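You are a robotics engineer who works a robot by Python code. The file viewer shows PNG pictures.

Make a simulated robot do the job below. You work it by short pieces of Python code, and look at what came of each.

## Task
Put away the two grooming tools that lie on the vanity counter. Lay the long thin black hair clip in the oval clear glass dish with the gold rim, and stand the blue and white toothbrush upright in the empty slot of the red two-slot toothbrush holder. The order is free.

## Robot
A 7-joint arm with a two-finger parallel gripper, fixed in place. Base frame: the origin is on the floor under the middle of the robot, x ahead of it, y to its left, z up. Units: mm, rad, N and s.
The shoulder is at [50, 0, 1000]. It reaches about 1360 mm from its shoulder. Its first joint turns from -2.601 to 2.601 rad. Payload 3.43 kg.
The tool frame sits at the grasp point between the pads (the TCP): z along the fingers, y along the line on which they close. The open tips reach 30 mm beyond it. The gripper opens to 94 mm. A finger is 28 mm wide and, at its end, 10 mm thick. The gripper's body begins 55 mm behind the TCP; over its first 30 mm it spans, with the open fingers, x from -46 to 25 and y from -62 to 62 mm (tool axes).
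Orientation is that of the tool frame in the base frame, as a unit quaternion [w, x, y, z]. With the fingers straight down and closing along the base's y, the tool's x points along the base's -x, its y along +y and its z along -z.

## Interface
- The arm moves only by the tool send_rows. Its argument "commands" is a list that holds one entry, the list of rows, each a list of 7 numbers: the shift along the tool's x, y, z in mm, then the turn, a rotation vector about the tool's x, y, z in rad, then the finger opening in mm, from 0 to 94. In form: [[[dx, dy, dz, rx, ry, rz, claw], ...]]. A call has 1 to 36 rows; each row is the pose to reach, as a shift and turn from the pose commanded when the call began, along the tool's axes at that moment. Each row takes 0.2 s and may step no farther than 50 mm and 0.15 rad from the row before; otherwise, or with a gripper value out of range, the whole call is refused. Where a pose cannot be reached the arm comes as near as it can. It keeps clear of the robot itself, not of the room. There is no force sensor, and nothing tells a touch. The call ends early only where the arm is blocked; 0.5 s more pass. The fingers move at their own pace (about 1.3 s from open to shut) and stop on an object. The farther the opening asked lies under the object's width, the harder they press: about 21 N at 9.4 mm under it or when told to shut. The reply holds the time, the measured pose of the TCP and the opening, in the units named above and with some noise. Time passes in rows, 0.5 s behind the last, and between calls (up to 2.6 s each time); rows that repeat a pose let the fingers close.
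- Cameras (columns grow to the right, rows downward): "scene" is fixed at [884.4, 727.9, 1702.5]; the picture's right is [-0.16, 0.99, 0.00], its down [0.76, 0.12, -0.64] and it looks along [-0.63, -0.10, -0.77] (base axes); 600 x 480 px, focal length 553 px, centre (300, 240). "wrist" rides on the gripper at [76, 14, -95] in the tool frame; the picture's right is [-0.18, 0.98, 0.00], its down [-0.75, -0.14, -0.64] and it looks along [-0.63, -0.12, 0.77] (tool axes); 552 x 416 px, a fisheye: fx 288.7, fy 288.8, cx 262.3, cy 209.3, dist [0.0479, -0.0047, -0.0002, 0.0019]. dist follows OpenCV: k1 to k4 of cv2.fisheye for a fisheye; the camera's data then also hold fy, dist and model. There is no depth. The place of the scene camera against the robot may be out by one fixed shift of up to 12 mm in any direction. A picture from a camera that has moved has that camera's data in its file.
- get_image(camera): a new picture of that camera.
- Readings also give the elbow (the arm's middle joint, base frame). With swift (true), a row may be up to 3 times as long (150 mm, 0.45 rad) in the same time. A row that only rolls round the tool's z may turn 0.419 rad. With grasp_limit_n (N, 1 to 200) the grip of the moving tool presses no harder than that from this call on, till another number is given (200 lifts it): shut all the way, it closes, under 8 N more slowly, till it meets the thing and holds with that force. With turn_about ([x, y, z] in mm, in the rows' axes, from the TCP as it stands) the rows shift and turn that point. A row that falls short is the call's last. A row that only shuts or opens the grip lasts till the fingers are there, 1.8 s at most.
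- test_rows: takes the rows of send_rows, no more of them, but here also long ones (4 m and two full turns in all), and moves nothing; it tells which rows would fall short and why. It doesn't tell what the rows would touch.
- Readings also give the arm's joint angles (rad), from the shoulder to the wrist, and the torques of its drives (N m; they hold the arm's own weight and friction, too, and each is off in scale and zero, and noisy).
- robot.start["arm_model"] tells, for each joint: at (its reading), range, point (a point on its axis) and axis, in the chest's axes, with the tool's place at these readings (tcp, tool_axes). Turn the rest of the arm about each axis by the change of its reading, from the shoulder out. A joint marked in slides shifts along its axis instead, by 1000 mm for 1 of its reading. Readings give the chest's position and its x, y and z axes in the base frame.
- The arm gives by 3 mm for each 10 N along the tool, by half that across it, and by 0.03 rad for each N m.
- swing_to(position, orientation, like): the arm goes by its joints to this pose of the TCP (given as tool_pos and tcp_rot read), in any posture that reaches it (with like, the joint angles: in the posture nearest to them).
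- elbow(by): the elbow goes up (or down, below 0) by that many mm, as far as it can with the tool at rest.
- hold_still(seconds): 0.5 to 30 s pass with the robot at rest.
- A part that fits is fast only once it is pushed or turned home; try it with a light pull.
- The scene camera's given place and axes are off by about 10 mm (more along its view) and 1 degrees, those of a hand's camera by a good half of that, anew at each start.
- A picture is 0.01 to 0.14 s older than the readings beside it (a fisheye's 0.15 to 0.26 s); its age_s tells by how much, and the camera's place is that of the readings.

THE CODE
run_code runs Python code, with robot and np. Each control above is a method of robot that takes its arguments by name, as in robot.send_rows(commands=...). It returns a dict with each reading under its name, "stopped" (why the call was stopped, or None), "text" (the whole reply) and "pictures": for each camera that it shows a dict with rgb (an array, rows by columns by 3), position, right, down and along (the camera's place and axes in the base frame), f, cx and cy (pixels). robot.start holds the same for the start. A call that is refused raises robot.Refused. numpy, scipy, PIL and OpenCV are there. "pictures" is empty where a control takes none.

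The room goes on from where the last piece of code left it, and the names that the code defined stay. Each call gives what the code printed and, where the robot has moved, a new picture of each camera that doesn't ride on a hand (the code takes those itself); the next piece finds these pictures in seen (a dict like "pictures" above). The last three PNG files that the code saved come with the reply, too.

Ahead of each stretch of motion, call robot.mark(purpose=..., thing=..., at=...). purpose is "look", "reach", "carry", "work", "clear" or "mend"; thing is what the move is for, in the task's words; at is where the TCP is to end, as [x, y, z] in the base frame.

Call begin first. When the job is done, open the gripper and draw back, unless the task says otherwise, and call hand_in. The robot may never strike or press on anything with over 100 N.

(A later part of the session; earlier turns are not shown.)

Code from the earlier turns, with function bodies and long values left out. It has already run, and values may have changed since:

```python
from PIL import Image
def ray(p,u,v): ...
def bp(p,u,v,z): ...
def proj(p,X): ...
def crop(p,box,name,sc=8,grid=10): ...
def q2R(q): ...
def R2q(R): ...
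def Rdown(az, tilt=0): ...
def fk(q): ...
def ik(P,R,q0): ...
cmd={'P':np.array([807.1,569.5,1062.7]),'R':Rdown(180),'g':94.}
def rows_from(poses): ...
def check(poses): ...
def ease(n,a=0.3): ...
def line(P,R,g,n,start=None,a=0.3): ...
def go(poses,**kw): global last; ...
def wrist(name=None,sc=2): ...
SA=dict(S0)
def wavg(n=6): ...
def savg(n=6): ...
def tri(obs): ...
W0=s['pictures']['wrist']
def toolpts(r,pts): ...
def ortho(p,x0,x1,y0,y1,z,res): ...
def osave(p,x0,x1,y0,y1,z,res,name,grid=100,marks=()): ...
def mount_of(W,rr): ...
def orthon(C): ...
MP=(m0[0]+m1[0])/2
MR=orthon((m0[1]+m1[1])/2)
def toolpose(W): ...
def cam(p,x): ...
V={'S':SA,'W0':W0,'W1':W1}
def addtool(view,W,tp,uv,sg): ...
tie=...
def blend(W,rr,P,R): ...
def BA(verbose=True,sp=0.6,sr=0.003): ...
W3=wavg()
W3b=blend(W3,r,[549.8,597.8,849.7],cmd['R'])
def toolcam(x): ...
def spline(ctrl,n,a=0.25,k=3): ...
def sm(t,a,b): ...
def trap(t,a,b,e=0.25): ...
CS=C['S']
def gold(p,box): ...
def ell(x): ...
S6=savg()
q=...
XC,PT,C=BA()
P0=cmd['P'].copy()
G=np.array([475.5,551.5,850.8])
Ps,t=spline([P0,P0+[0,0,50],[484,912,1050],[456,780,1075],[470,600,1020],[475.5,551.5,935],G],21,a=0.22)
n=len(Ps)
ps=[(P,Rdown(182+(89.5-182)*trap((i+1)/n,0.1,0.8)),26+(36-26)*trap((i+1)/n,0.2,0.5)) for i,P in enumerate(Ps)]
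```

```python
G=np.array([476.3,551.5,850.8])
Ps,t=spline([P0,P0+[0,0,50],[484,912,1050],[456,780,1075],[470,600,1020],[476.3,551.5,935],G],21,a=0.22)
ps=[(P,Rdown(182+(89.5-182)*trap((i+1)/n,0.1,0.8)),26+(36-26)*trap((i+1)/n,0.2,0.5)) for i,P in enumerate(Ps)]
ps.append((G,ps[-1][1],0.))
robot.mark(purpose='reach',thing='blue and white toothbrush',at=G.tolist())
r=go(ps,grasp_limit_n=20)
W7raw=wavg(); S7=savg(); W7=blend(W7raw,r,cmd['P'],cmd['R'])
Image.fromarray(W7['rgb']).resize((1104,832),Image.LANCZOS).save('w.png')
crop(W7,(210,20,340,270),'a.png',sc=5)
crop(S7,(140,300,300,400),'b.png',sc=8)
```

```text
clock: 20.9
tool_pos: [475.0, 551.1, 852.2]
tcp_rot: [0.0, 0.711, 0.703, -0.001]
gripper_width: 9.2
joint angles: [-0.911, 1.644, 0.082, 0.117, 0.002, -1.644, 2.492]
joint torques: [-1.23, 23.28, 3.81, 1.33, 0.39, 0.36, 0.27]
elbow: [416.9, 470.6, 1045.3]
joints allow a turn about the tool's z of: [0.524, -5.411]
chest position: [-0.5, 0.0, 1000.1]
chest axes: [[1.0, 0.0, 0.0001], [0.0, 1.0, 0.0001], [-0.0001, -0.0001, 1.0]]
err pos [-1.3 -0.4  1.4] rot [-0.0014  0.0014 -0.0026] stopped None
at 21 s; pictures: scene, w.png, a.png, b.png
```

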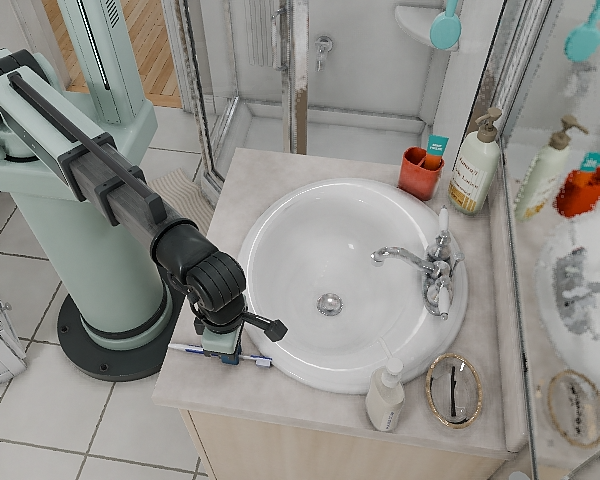

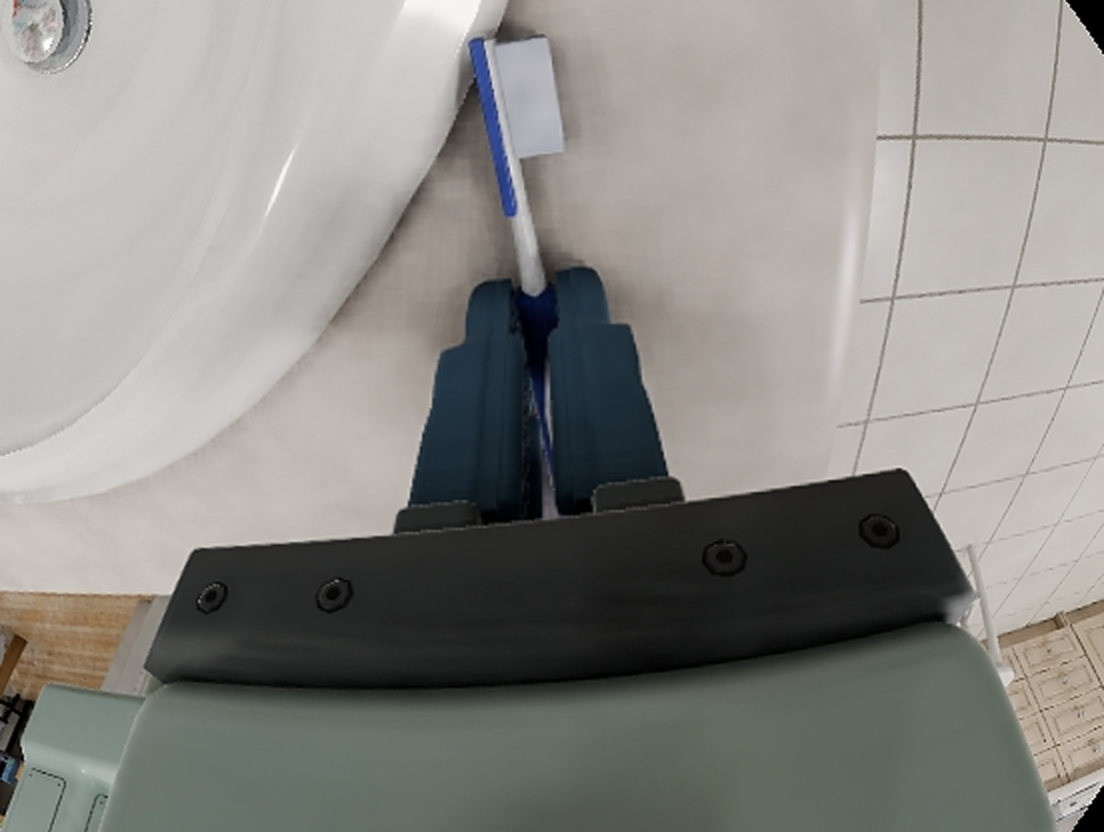

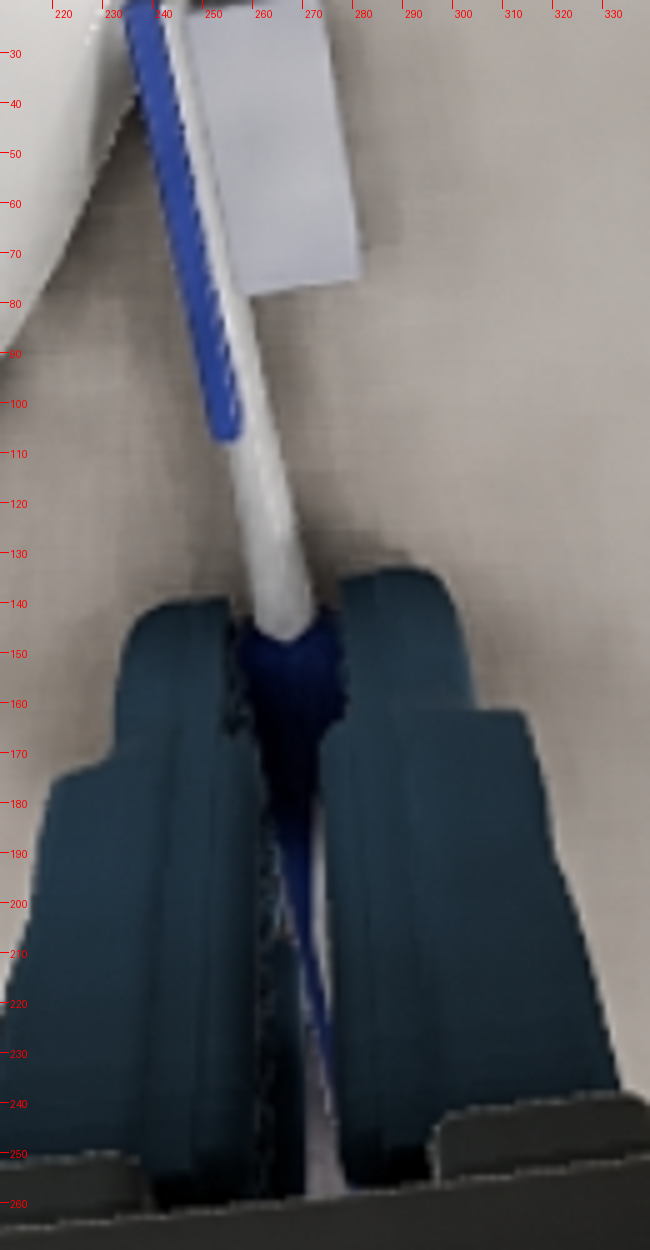

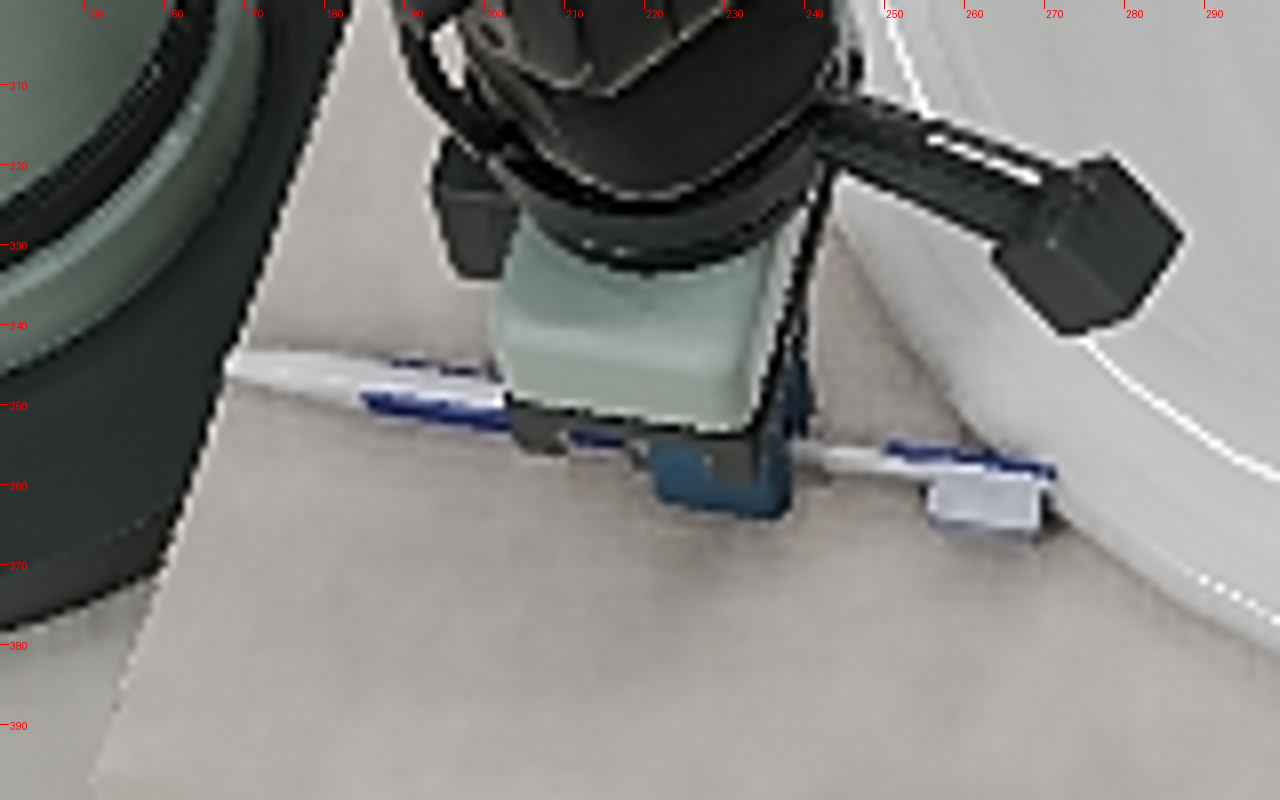

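```python
TAIL=np.array([-112.3,0,25.]); HEAD=np.array([70.5,0,25.])
P0=cmd['P'].copy(); E=np.array([140,720,1050.])
Ps,t=spline([P0,P0+[0,0,70],[430,590,1010],[280,690,1050],E],19,a=0.25)
n=len(Ps)
ps=[(P,Rdown(89.5+(100-89.5)*trap((i+1)/n,0.15,0.8),90*trap((i+1)/n,0.16,1.0)),0.) for i,P in enumerate(Ps)]
print(check(ps)); print(robot.test_rows(commands=[rows_from(ps)])['text'])
q=np.array(r['joint angles'])
for P,R,g in ps:
    q,c=ik(P,R,q); print(np.round(P),'tail',np.round(P+R@TAIL),np.round(q,2))
Wp=dict(W0); R=ps[-1][1]; Wp['position']=E+R@MP; Wp['right'],Wp['down'],Wp['along']=(R@MR).T
print(proj(cam(Wp,XC),np.array([[14,840,910],[31,875,910],[25,875,976],[14,815,820]])))
```

```text
(19, np.float64(33.7), 0.133)
every row is in reach
[476. 552. 854.] tail [475. 439. 829.] [-0.91  1.65  0.08  0.12  0.   -1.65  2.49]
[476. 552. 865.] tail [475. 439. 840.] [-0.91  1.66  0.08  0.12  0.   -1.66  2.49]
[474. 553. 883.] tail [474. 441. 858.] [-0.92  1.69  0.08  0.12  0.   -1.69  2.5 ]
[470. 556. 907.] tail [470. 445. 880.] [-0.92  1.72  0.08  0.12  0.01 -1.71  2.5 ]
[460. 564. 936.] tail [461. 454. 904.] [-0.93  1.77  0.08  0.12  0.04 -1.71  2.5 ]
[444. 577. 962.] tail [446. 469. 921.] [-0.95  1.8   0.08  0.11  0.09 -1.69  2.51]
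[423. 592. 984.] tail [427. 490. 931.] [-0.96  1.83  0.07  0.11  0.15 -1.63  2.52]
[ 399.  609. 1001.] tail [405. 515. 935.] [-0.98  1.85  0.07  0.1   0.23 -1.54  2.52]
[ 374.  626. 1015.] tail [381. 541. 937.] [-1.01  1.86  0.06  0.09  0.31 -1.44  2.52]
[ 346.  643. 1025.] tail [354. 569. 937.] [-1.04  1.87  0.05  0.08  0.38 -1.33  2.52]
[ 318.  659. 1033.] tail [325. 597. 936.] [-1.07  1.86  0.04  0.08  0.46 -1.22  2.5 ]
[ 288.  673. 1039.] tail [295. 625. 935.] [-1.1   1.84  0.03  0.07  0.54 -1.09  2.47]
[ 257.  686. 1044.] tail [262. 651. 934.] [-1.14  1.82  0.02  0.06  0.62 -0.96  2.43]
[ 225.  697. 1047.] tail [229. 677. 934.] [-1.19  1.79  0.02  0.05  0.72 -0.82  2.37]
[ 195.  706. 1049.] tail [196. 701. 934.] [-1.24  1.75  0.01  0.05  0.85 -0.67  2.27]
[ 171.  713. 1050.] tail [170. 721. 935.] [-1.28  1.72  0.01  0.04  1.02 -0.55  2.12]
[ 154.  717. 1050.] tail [151. 734. 936.] [-1.31  1.69  0.    0.04  1.19 -0.47  1.97]
[ 143.  719. 1050.] tail [139. 742. 937.] [-1.33  1.67  0.    0.04  1.31 -0.43  1.85]
[ 140.  720. 1050.] tail [136. 745. 938.] [-1.34  1.66  0.    0.04  1.36 -0.42  1.8 ]
[[199.90529222 230.53937045]
 [221.57976037 210.37177148]
 [201.08507383 165.24699593]
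 [216.10565021 292.10824676]]
at 21 s; pictures: scene
```

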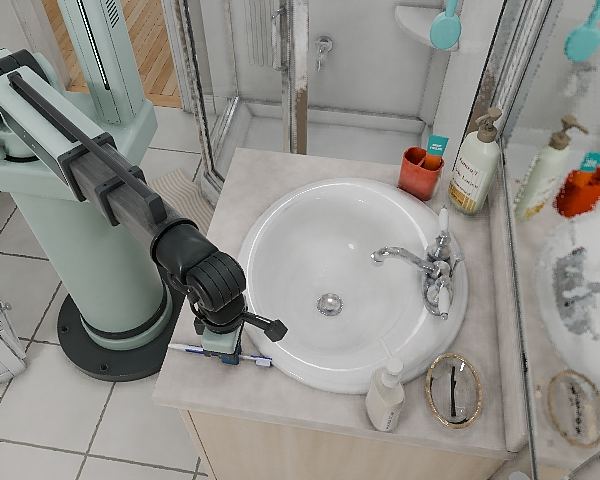

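```python
E=np.array([190,710,1042.])
Ps,t=spline([P0,P0+[0,0,70],[435,585,1010],[310,675,1042],E],18,a=0.25)
n=len(Ps)
ps=[(P,Rdown(89.5+(98-89.5)*trap((i+1)/n,0.15,0.8),90*trap((i+1)/n,0.17,1.0)),0.) for i,P in enumerate(Ps)]
print(check(ps)); tr=robot.test_rows(commands=[rows_from(ps)])['text']; print(tr)
q=np.array(r['joint angles']); Q=[]
for P,R,g in ps:
    q,c=ik(P,R,q); Q.append(q)
print(np.round(Q[-1],2),min(a[2]+a[3] for a in Q))
Wp=dict(W0); R=ps[-1][1]; Wp['position']=E+R@MP; Wp['right'],Wp['down'],Wp['along']=(R@MR).T
print(proj(cam(Wp,XC),np.array([[14,840,910],[31,875,910],[25,875,976],[14,815,820]])))
assert 'every row is in reach' in tr and check(ps)[2]<0.15
robot.mark(purpose='carry',thing='blue and white toothbrush',at=E.tolist())
r=go(ps)
W8raw=wavg(); S8=savg(); W8=blend(W8raw,r,cmd['P'],cmd['R'])
Image.fromarray(W8['rgb']).resize((1104,832),Image.LANCZOS).save('w.png')
crop(W8,(110,120,250,280),'a.png',sc=7)
crop(S8,(280,60,460,220),'b.png',sc=7)
```

```text
(18, np.float64(32.0), 0.141)
every row is in reach
[-1.25  1.65  0.    0.04  1.41 -0.46  1.75] 0.040542810166575315
[[159.62588181 223.35052446]
 [181.13629469 204.29668662]
 [158.16810897 161.45236612]
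 [179.56011008 283.35380089]]
clock: 24.9
tool_pos: [188.4, 711.0, 1041.0]
tcp_rot: [-0.532, 0.464, 0.535, 0.464]
gripper_width: 9.1
joint angles: [-1.255, 1.649, 0.005, 0.037, 1.41, -0.464, 1.745]
joint torques: [-0.82, 21.85, 5.01, 2.08, 0.91, 0.31, 0.4]
elbow: [186.4, 418.7, 1034.7]
joints allow a turn about the tool's z of: [1.222, -4.712]
chest position: [-0.4, 0.1, 1000.1]
chest axes: [[1.0, 0.0, 0.0], [0.0, 1.0, 0.0], [0.0, 0.0, 1.0]]
err pos [-1.6  1.  -1. ] rot [-0.0028 -0.0032 -0.0005] stopped None
at 25 s; pictures: scene, w.png, a.png, b.png
```

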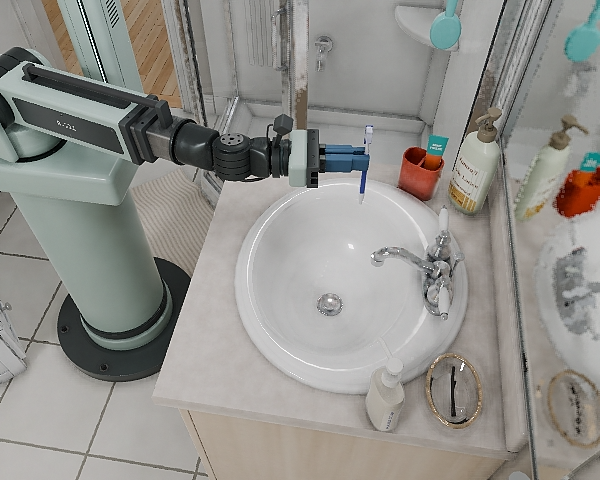

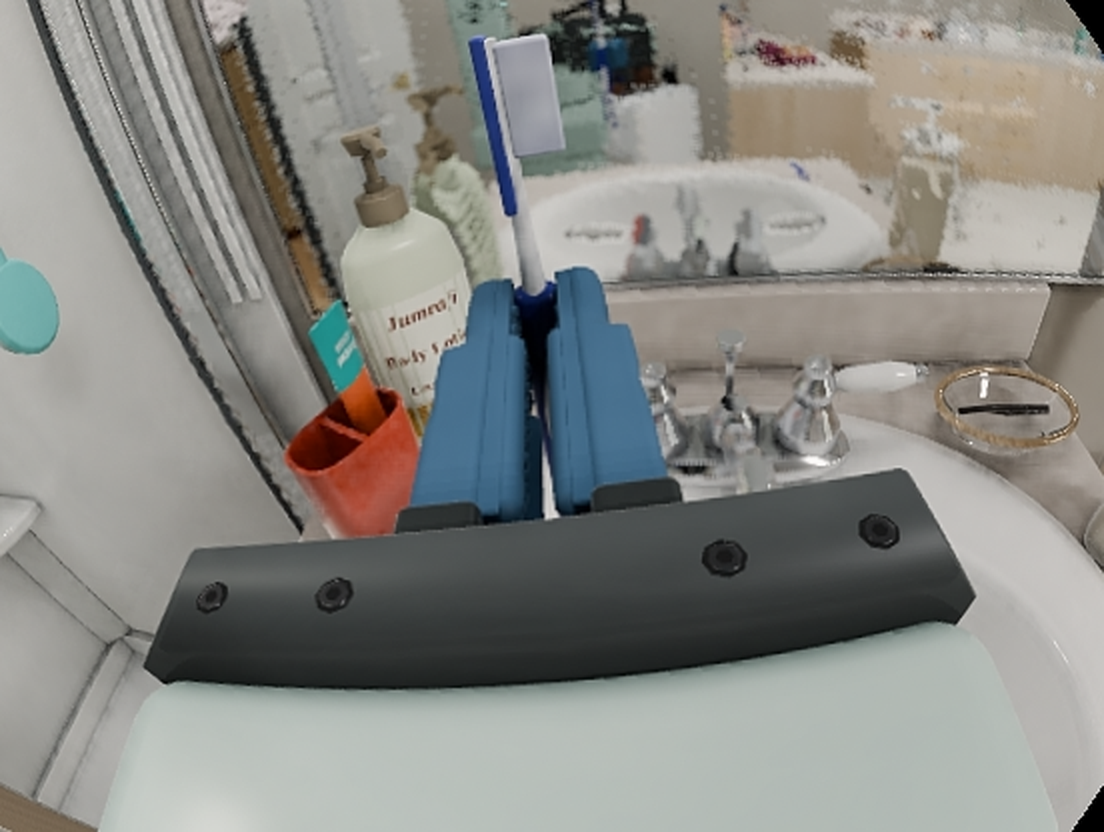

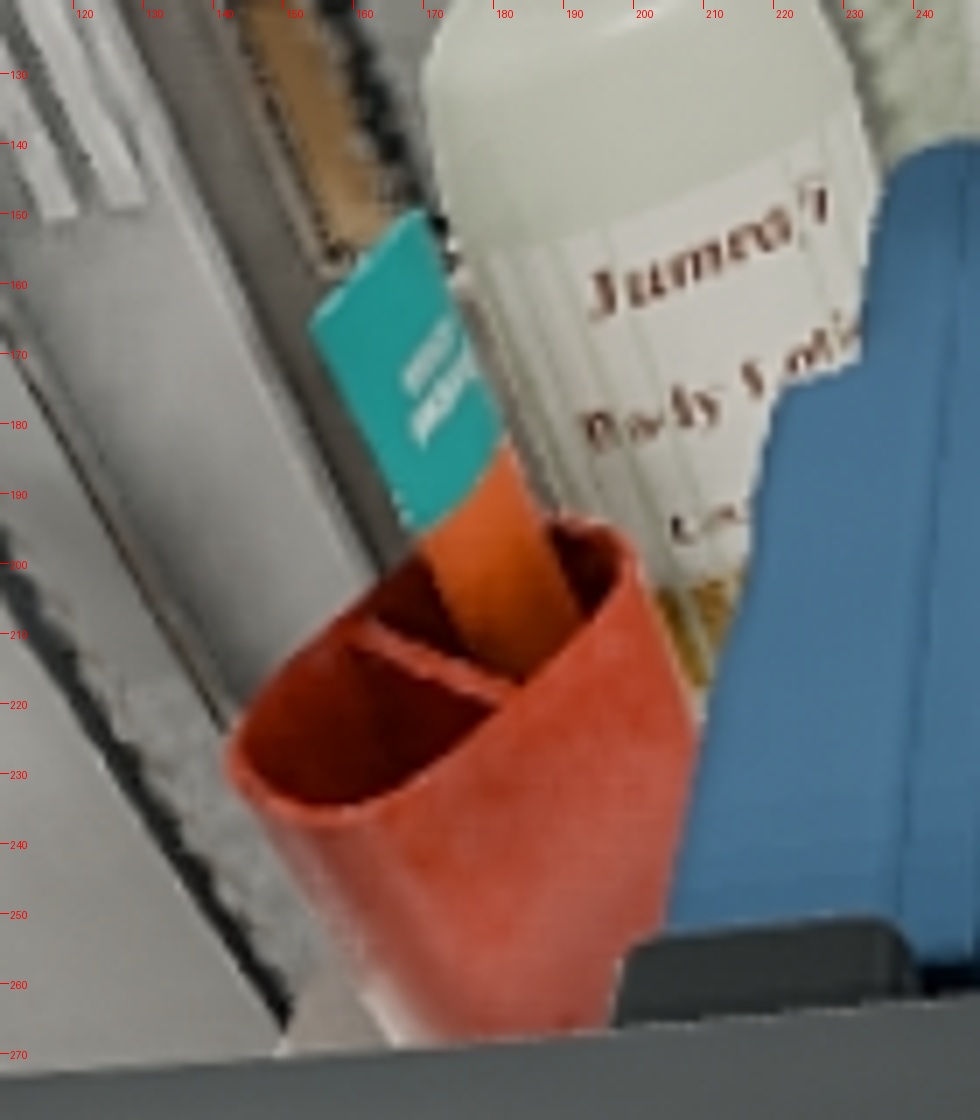

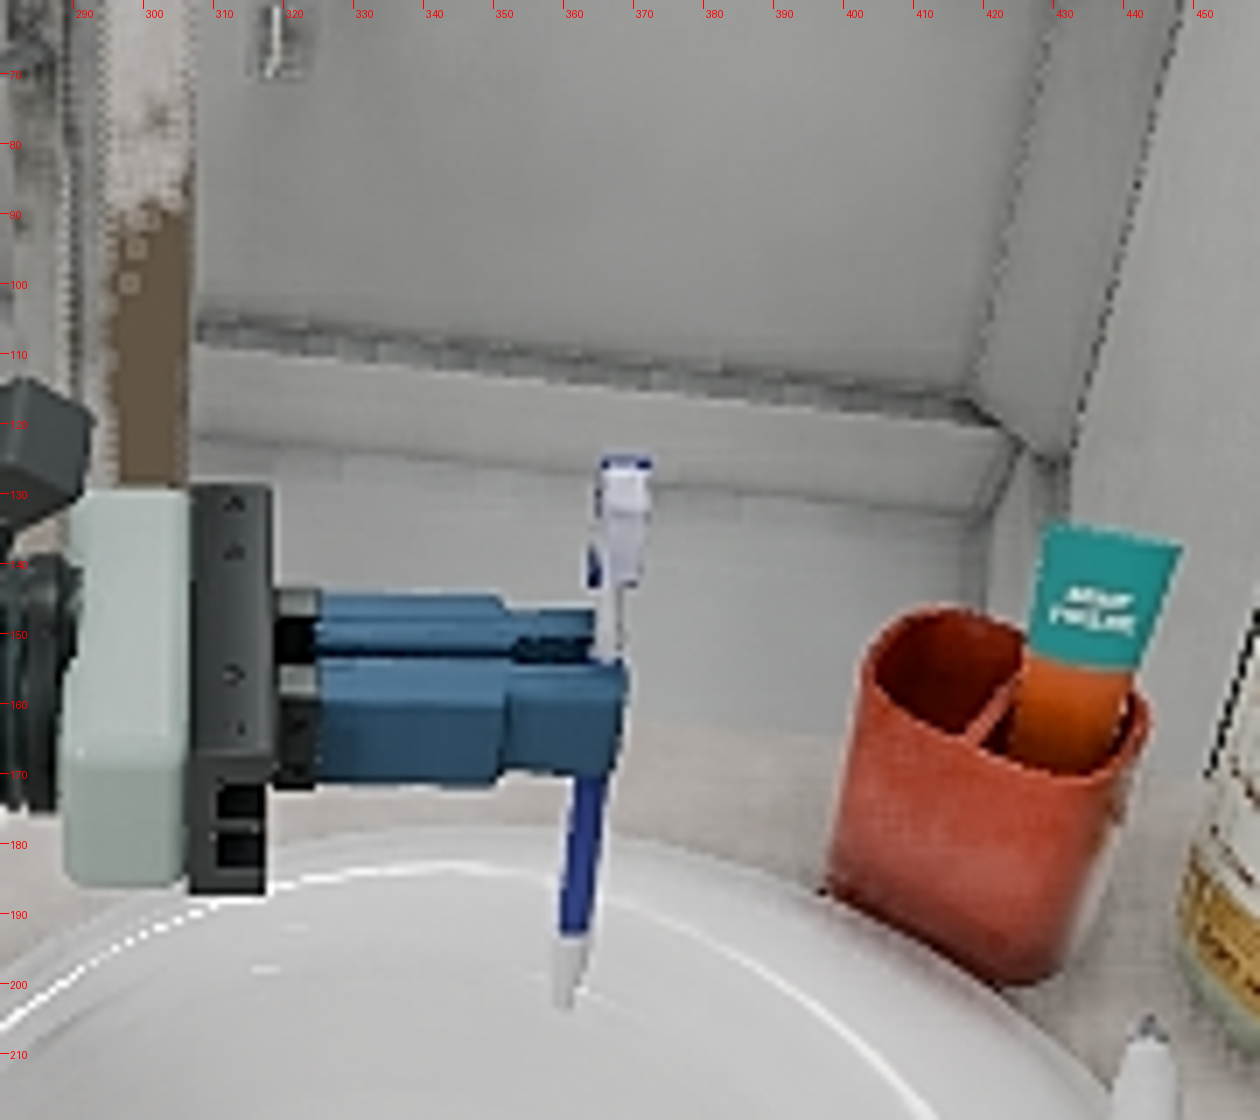

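```python
V['W8']=W8
tie['tubeL']={'S':(428.3,134.2),'W8':(153.7,165.3)}
tie['tubeR']={'S':(448.3,137.6),'W8':(169.5,149.5)}
tie['div']={'S':(418.3,165),'W8':(183.5,219)}
addtool('S',W8,TAIL,(360,203.3),1.0); addtool('S',W8,HEAD,(369,125.5),1.0)
XC,PT,C=BA()
zr=PT['div'][2]
osave(C['S'],-40,80,800,920,zr,0.15,'a.png',10)
osave(C['W8'],-40,80,800,920,zr,0.15,'b.png',10)
```

```text
cost 43.9 n 233
scene [ 3.3 -0.1 -9.7] [-0.0192  0.0081 -0.0041] wrist [-2.5 -5.5 -2.2] [0.7 0.5 1. ] [ 0.0006  0.006  -0.0079] grid [803.495  33.805 332.427   0.   ]
clipA [562.6 559.2 821.8] [1.  1.3 2.2] {'S': [0.1, -0.3], 'W1': [0.8, 0.5], 'W2': [-0.2, -0.3]}
clipB [543.2 641.1 823.8] [0.9 0.8 3.3] {'S': [-0.2, -0.1], 'W1': [0.0, 0.1], 'W2': [-0.0, -0.1]}
clipC [551.4 619.  821.4] [0.9 1.  2.9] {'S': [-0.2, 0.1], 'W1': [-0.1, -0.5], 'W2': [-0.0, 0.2]}
tbblue [476.9 563.5 824.3] [1.2 1.3 2.1] {'S': [-0.1, 0.6], 'W1': [0.3, 0.1], 'W2': [-0.1, 0.1], 'W3': [-0.3, -0.1]}
tbtip [476.9 621.7 826.6] [1.6 1.  3.3] {'S': [0.2, 0.7], 'W1': [-0.1, -0.0], 'W2': [-0.1, 0.1]}
tbV [476.5 545.9 828.2] [1.2 1.4 1.9] {'S': [0.2, 0.6], 'W1': [0.2, 0.3], 'W2': [-0.9, -0.0], 'W3': [0.2, -0.0]}
corner [565.7 438.7 815.9] [1.3 1.9 2.9] {'S': [0.2, 0.3], 'W1': [-0.2, 0.2]}
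brisA [490.3 619.7 830.4] [1.4 1.1 2.9] {'W1': [-0.1, -0.0], 'W2': [0.4, 0.1], 'W3': [-0.2, -0.1]}
brisB [489.6 596.8 830. ] [1.3 1.3 2.6] {'W1': [-0.0, -0.1], 'W2': [0.2, 0.2], 'W3': [-0.2, -0.1]}
tbback [475.9 584.3 829.8] [1.3 1.2 2.2] {'W1': [0.3, -0.1], 'W2': [-0.2, -0.1], 'S': [-0.3, -0.2], 'W3': [0.0, 0.0]}
tubeL [ 34.1 852.  983.5] [2.5 2.2 1.9] {'S': [0.0, -0.4], 'W8': [0.2, 0.1]}
tubeR [ 35.6 890.8 980.7] [2.4 2.3 1.9] {'S': [-0.0, 0.0], 'W8': [-0.0, -0.0]}
div [ 45.8 845.8 910.2] [2.7 2.3 2.7] {'S': [-0.0, 0.1], 'W8': [-0.1, -0.1]}
[[-0.0, -0.5], [1.8, 1.7], [0.0, -0.1], [-0.1, 1.1], [1.2, -0.3], [1.7, 1.6], [-0.9, 0.2], [0.5, -1.2], [0.3, -1.1], [1.4, -0.6], [-1.0, -0.1], [-0.1, -0.9], [0.1, -1.1], [-1.4, -0.4], [0.3, 0.5]]
{'W0': [-0.0879, -0.009, 0.1498, -0.001, -0.0036, -0.0008], 'W1': [1.3245, -0.2959, 0.0594, 0.0008, -0.0004, 0.0037], 'W2': [-1.062, -0.1891, 0.0122, 0.0026, 0.0003, -0.0003], 'W3': [-0.9214, 0.5391, -0.022, 0.0003, 0.0002, -0.0003], 'W8': [0.0434, 0.0167, -0.0542, -0.0001, -0.0002, -0.0002]}
at 25 s; pictures: a.png, b.png
```

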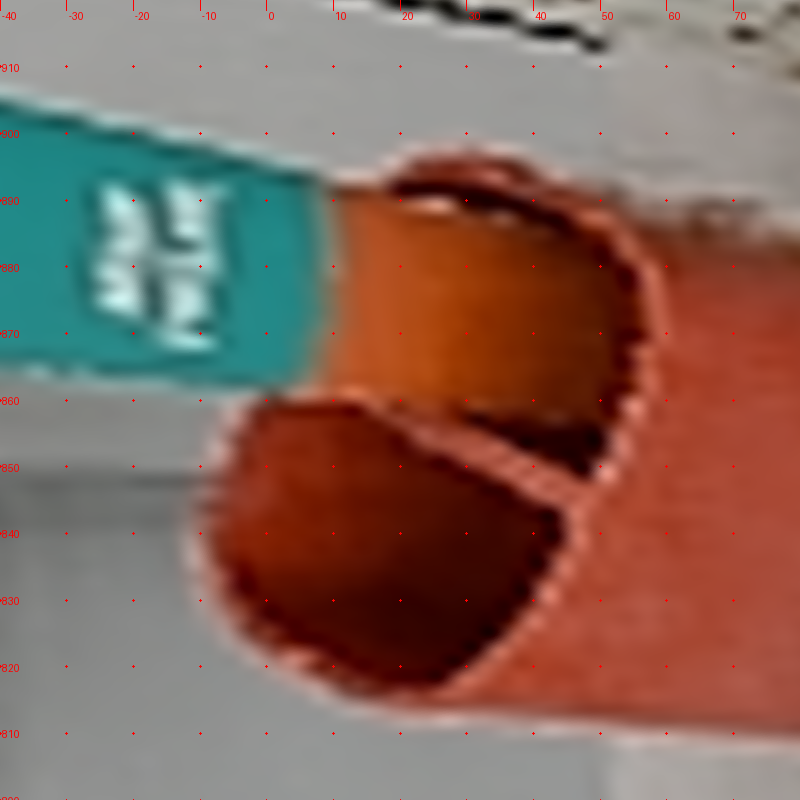

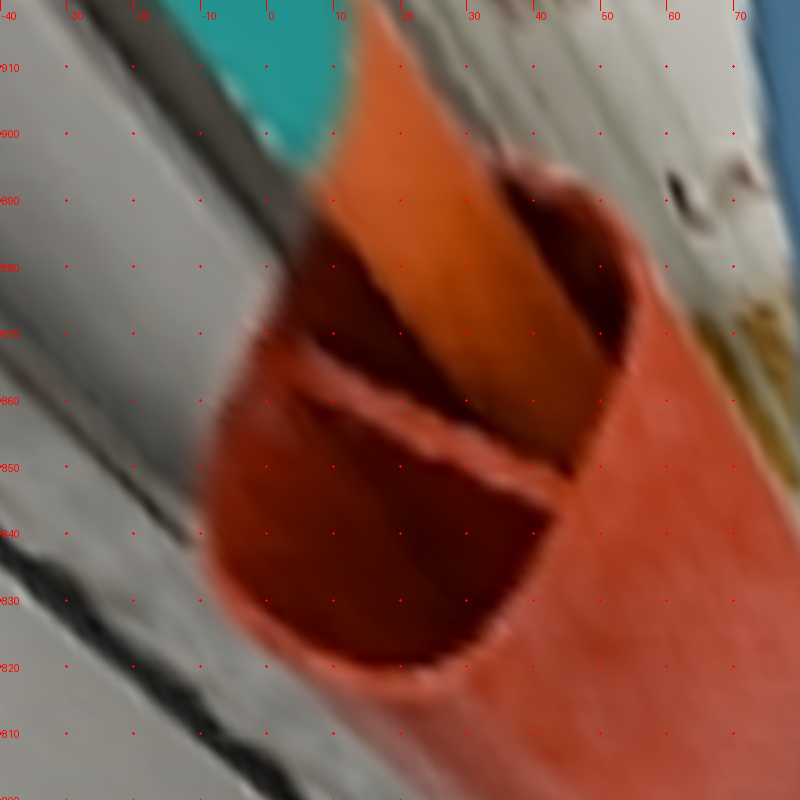

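```python
Rf=Rdown(106,90); SL=np.array([13.5,835.5,0]); 
def tcp_for(ztail): return SL+[0,0,ztail]-Rf@np.array([-112.3,0,26.])
P0=cmd['P'].copy(); E=tcp_for(922); print(E)
Ps,t=spline([P0,[110,735,1042],[32,765,1042],E],9,a=0.35)
n=len(Ps)
ps=[(P,Rdown(98+8*trap((i+1)/n,0,0.8),90),0.) for i,P in enumerate(Ps)]
print(check(ps)); tr=robot.test_rows(commands=[rows_from(ps)])['text']; print(tr)
q=np.array(r['joint angles'])
for P,R,g in ps:
    q,c=ik(P,R,q); print(np.round(P+R@TAIL),np.round(q,2))
assert 'every row is in reach' in tr and check(ps)[1]<50
robot.mark(purpose='carry',thing='blue and white toothbrush',at=E.tolist())
r=go(ps)
W9raw=wavg(); S9=savg(); W9=blend(W9raw,r,cmd['P'],cmd['R'])
Image.fromarray(W9['rgb']).resize((1104,832),Image.LANCZOS).save('w.png')
crop(S9,(350,60,480,210),'b.png',sc=8)
print('tail pred',proj(C['S'],cmd['P']+Rf@np.array([-112.3,0,26.])),'slot',proj(C['S'],[13.5,835.5,910]))
```

```text
[  20.66657125  810.50719591 1034.3       ]
(9, np.float64(34.8), 0.026)
every row is in reach
[181. 736. 930.] [-1.26  1.65  0.    0.04  1.41 -0.46  1.75]
[165. 741. 930.] [-1.29  1.65  0.01  0.04  1.41 -0.46  1.75]
[138. 750. 930.] [-1.33  1.65  0.01  0.04  1.41 -0.44  1.75]
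[105. 763. 929.] [-1.38  1.65  0.01  0.04  1.4  -0.42  1.76]
[ 73. 777. 929.] [-1.43  1.64  0.02  0.05  1.39 -0.39  1.76]
[ 43. 796. 927.] [-1.48  1.64  0.03  0.06  1.39 -0.37  1.76]
[ 23. 815. 925.] [-1.51  1.63  0.03  0.07  1.4  -0.34  1.76]
[ 15. 829. 923.] [-1.53  1.63  0.04  0.07  1.4  -0.33  1.75]
[ 14. 835. 922.] [-1.53  1.63  0.04  0.08  1.41 -0.33  1.74]
clock: 27.0
tool_pos: [20.4, 811.4, 1034.6]
tcp_rot: [-0.563, 0.427, 0.565, 0.427]
gripper_width: 9.1
joint angles: [-1.531, 1.627, 0.045, 0.075, 1.391, -0.323, 1.758]
joint torques: [-0.96, 24.38, 2.14, 1.13, 0.73, 0.4, 0.56]
elbow: [71.3, 519.8, 1029.1]
joints allow a turn about the tool's z of: [1.222, -4.712]
chest position: [-0.4, 0.1, 1000.1]
chest axes: [[1.0, 0.0, 0.0], [0.0, 1.0, 0.0], [0.0, 0.0, 1.0]]
err pos [-0.3  0.9  0.3] rot [-0.0017 -0.0023 -0.0045] stopped None
tail pred [[414.59165276 149.46667887]] slot [[413.594627  153.8177617]]
at 27 s; pictures: scene, w.png, b.png
```

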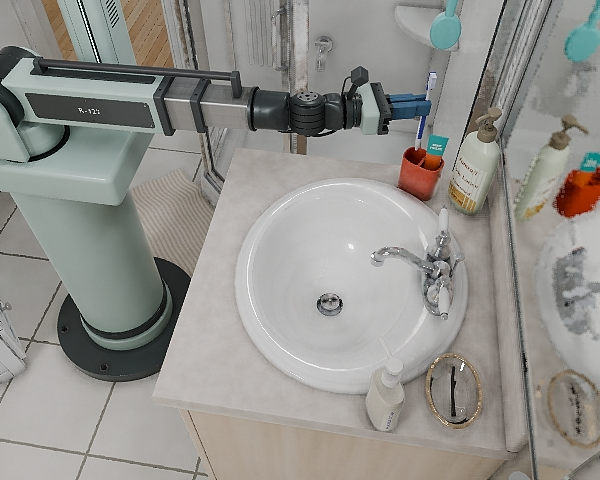

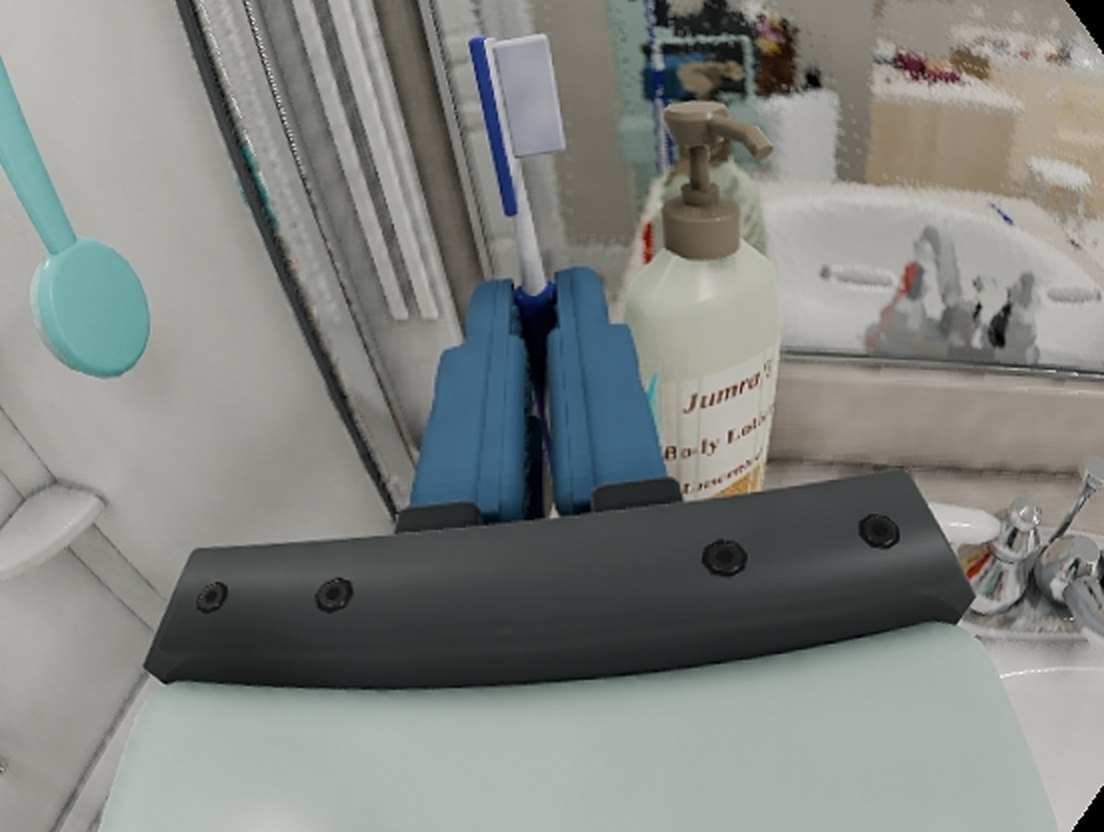

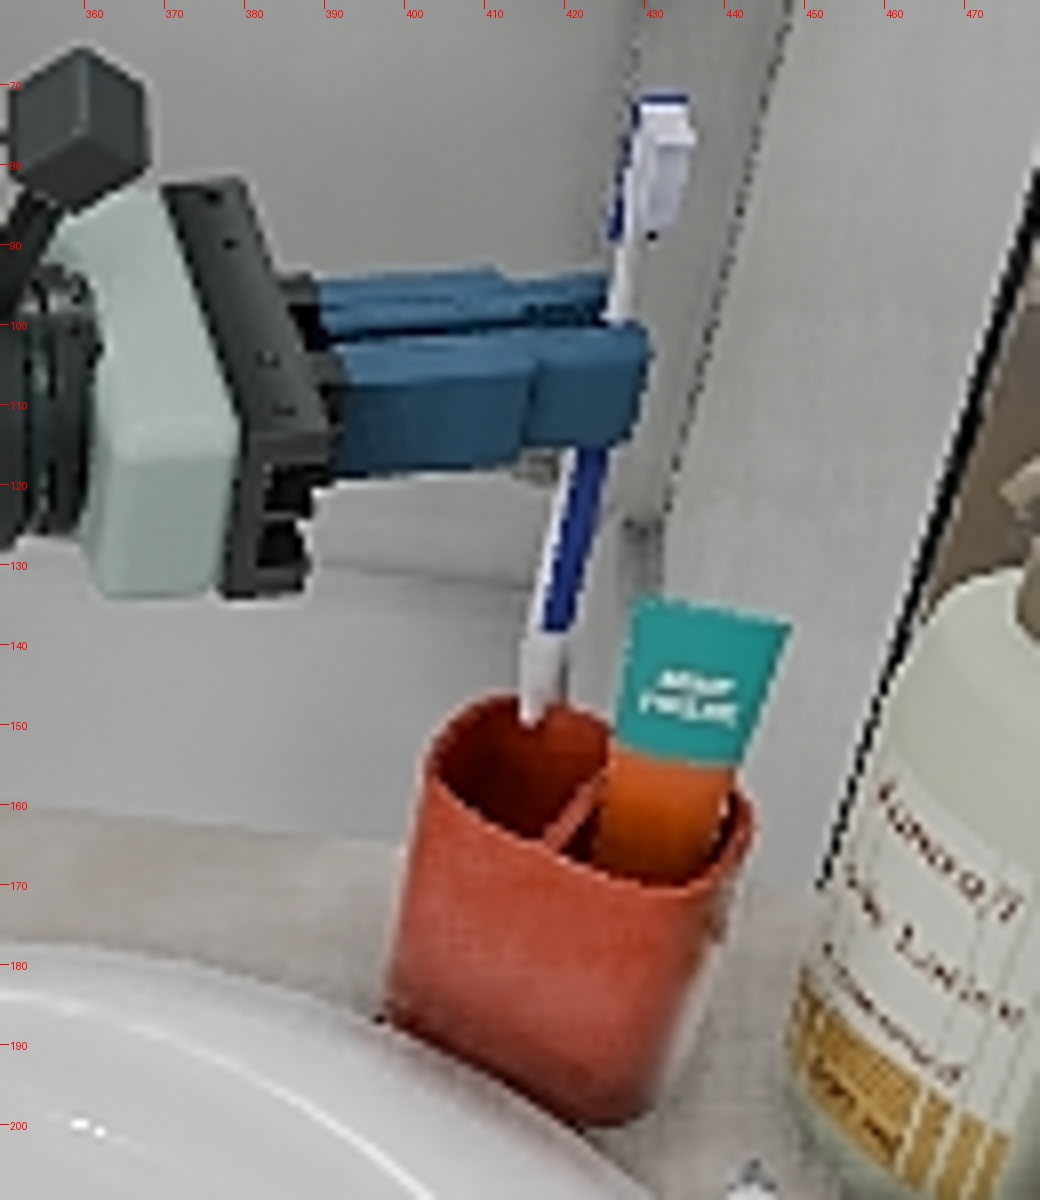

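```python
print('tubeR pred',proj(cam(W9,XC),PT['tubeR']))
SL=np.array([13.5,834.5,0]); E=tcp_for(829)
ps=line(E,Rf,0,8,a=0.4); print(check(ps)); tr=robot.test_rows(commands=[rows_from(ps)])['text']; print(tr)
assert 'every row is in reach' in tr
robot.mark(purpose='carry',thing='blue and white toothbrush',at=E.tolist())
r=go(ps)
W10raw=wavg(); S10=savg(); W10=blend(W10raw,r,cmd['P'],cmd['R'])
Image.fromarray(W10['rgb']).resize((1104,832),Image.LANCZOS).save('w.png')
crop(S10,(350,80,480,210),'b.png',sc=8)
```

```text
tubeR pred [[330.63631709 187.45797489]]
(8, np.float64(19.3), 0)
every row is in reach
clock: 29.0
tool_pos: [20.8, 808.8, 941.7]
tcp_rot: [-0.562, 0.427, 0.566, 0.426]
gripper_width: 9.1
joint angles: [-1.529, 1.477, 0.045, 0.073, 1.841, -0.33, 1.283]
joint torques: [-0.04, 23.93, -1.6, -2.16, 0.59, -0.07, 0.33]
elbow: [72.8, 517.1, 951.3]
joints allow a turn about the tool's z of: [1.745, -4.189]
chest position: [-0.4, 0.1, 1000.1]
chest axes: [[1.0, 0.0, 0.0], [0.0, 1.0, 0.0], [0.0, 0.0, 1.0]]
err pos [ 0.1 -0.7  0.4] rot [-0.0045 -0.0037 -0.0034] stopped None
at 29 s; pictures: scene, w.png, b.png
```

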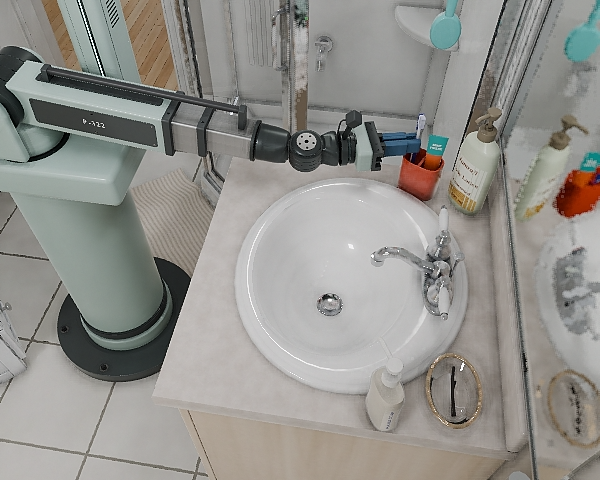

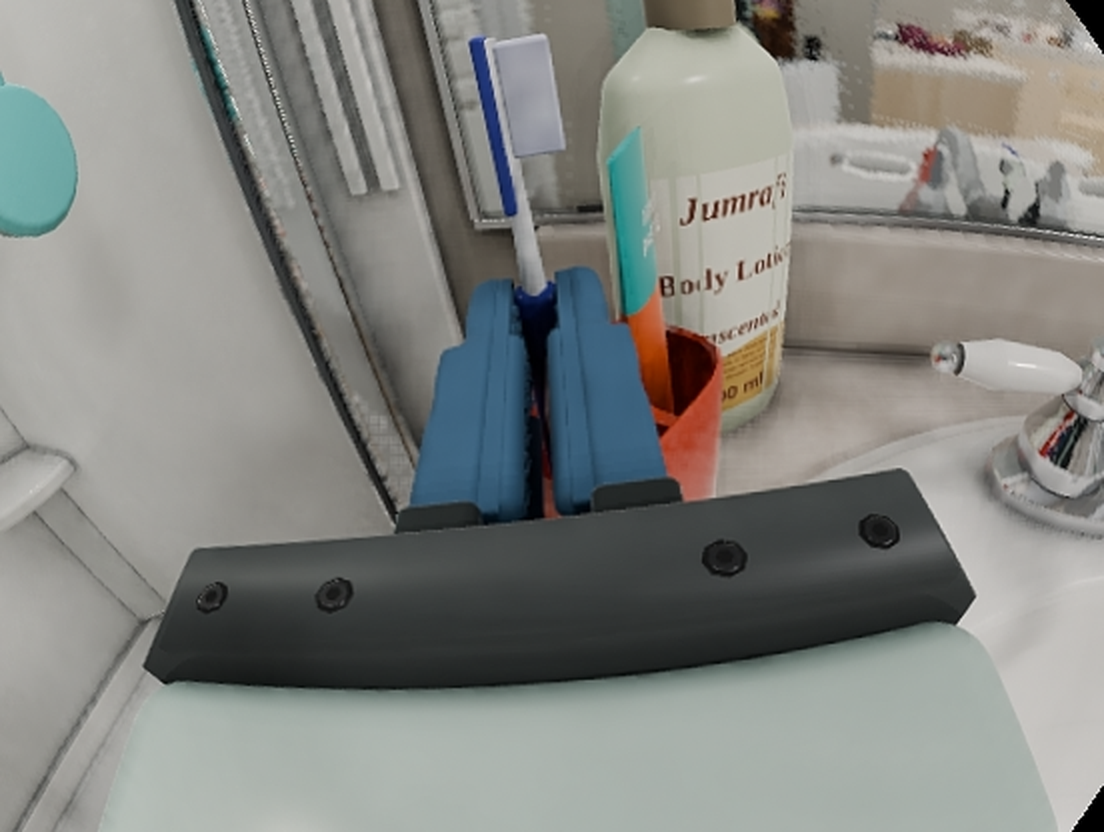

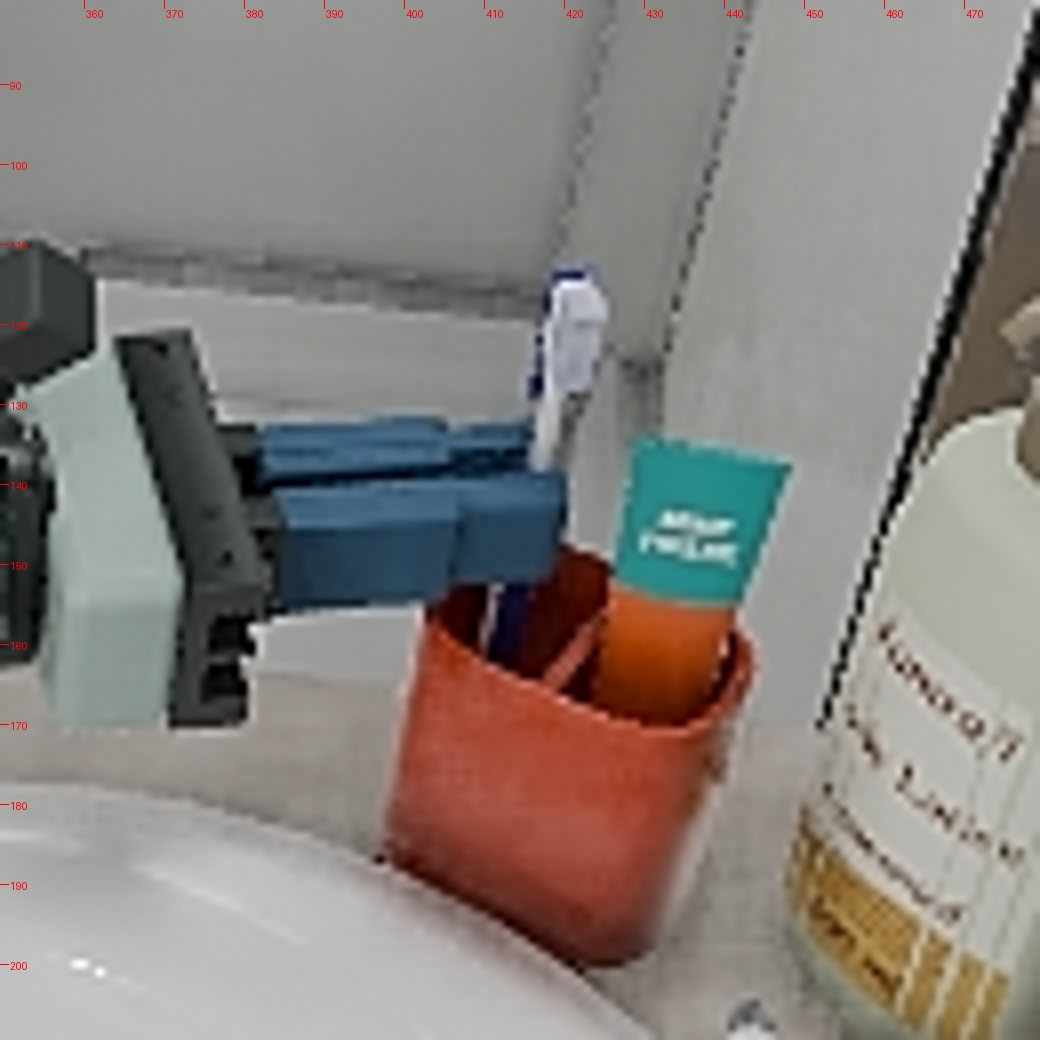

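```python
E=tcp_for(825.5)
robot.mark(purpose='carry',thing='blue and white toothbrush',at=E.tolist())
ps=line(E,Rf,0,2)+[(E,Rf,24.)]
r=go(ps)
W11=wavg(); S11=savg()
Image.fromarray(W11['rgb']).resize((1104,832),Image.LANCZOS).save('w.png')
crop(S11,(350,80,480,210),'b.png',sc=8)
```

```text
clock: 30.0
tool_pos: [20.6, 809.7, 938.5]
tcp_rot: [-0.562, 0.427, 0.565, 0.427]
gripper_width: 24.0
joint angles: [-1.529, 1.471, 0.045, 0.075, 1.854, -0.332, 1.269]
joint torques: [-0.65, 24.32, -2.81, -1.98, 0.77, -0.12, 0.46]
elbow: [73.3, 519.1, 948.5]
joints allow a turn about the tool's z of: [1.745, -4.189]
chest position: [-0.4, 0.1, 1000.1]
chest axes: [[1.0, 0.0, 0.0], [0.0, 1.0, 0.0], [0.0, 0.0, 1.0]]
err pos [-0.1  0.2  0.7] rot [-0.0026 -0.0034 -0.0054] stopped None
at 31 s; pictures: scene, w.png, b.png
```

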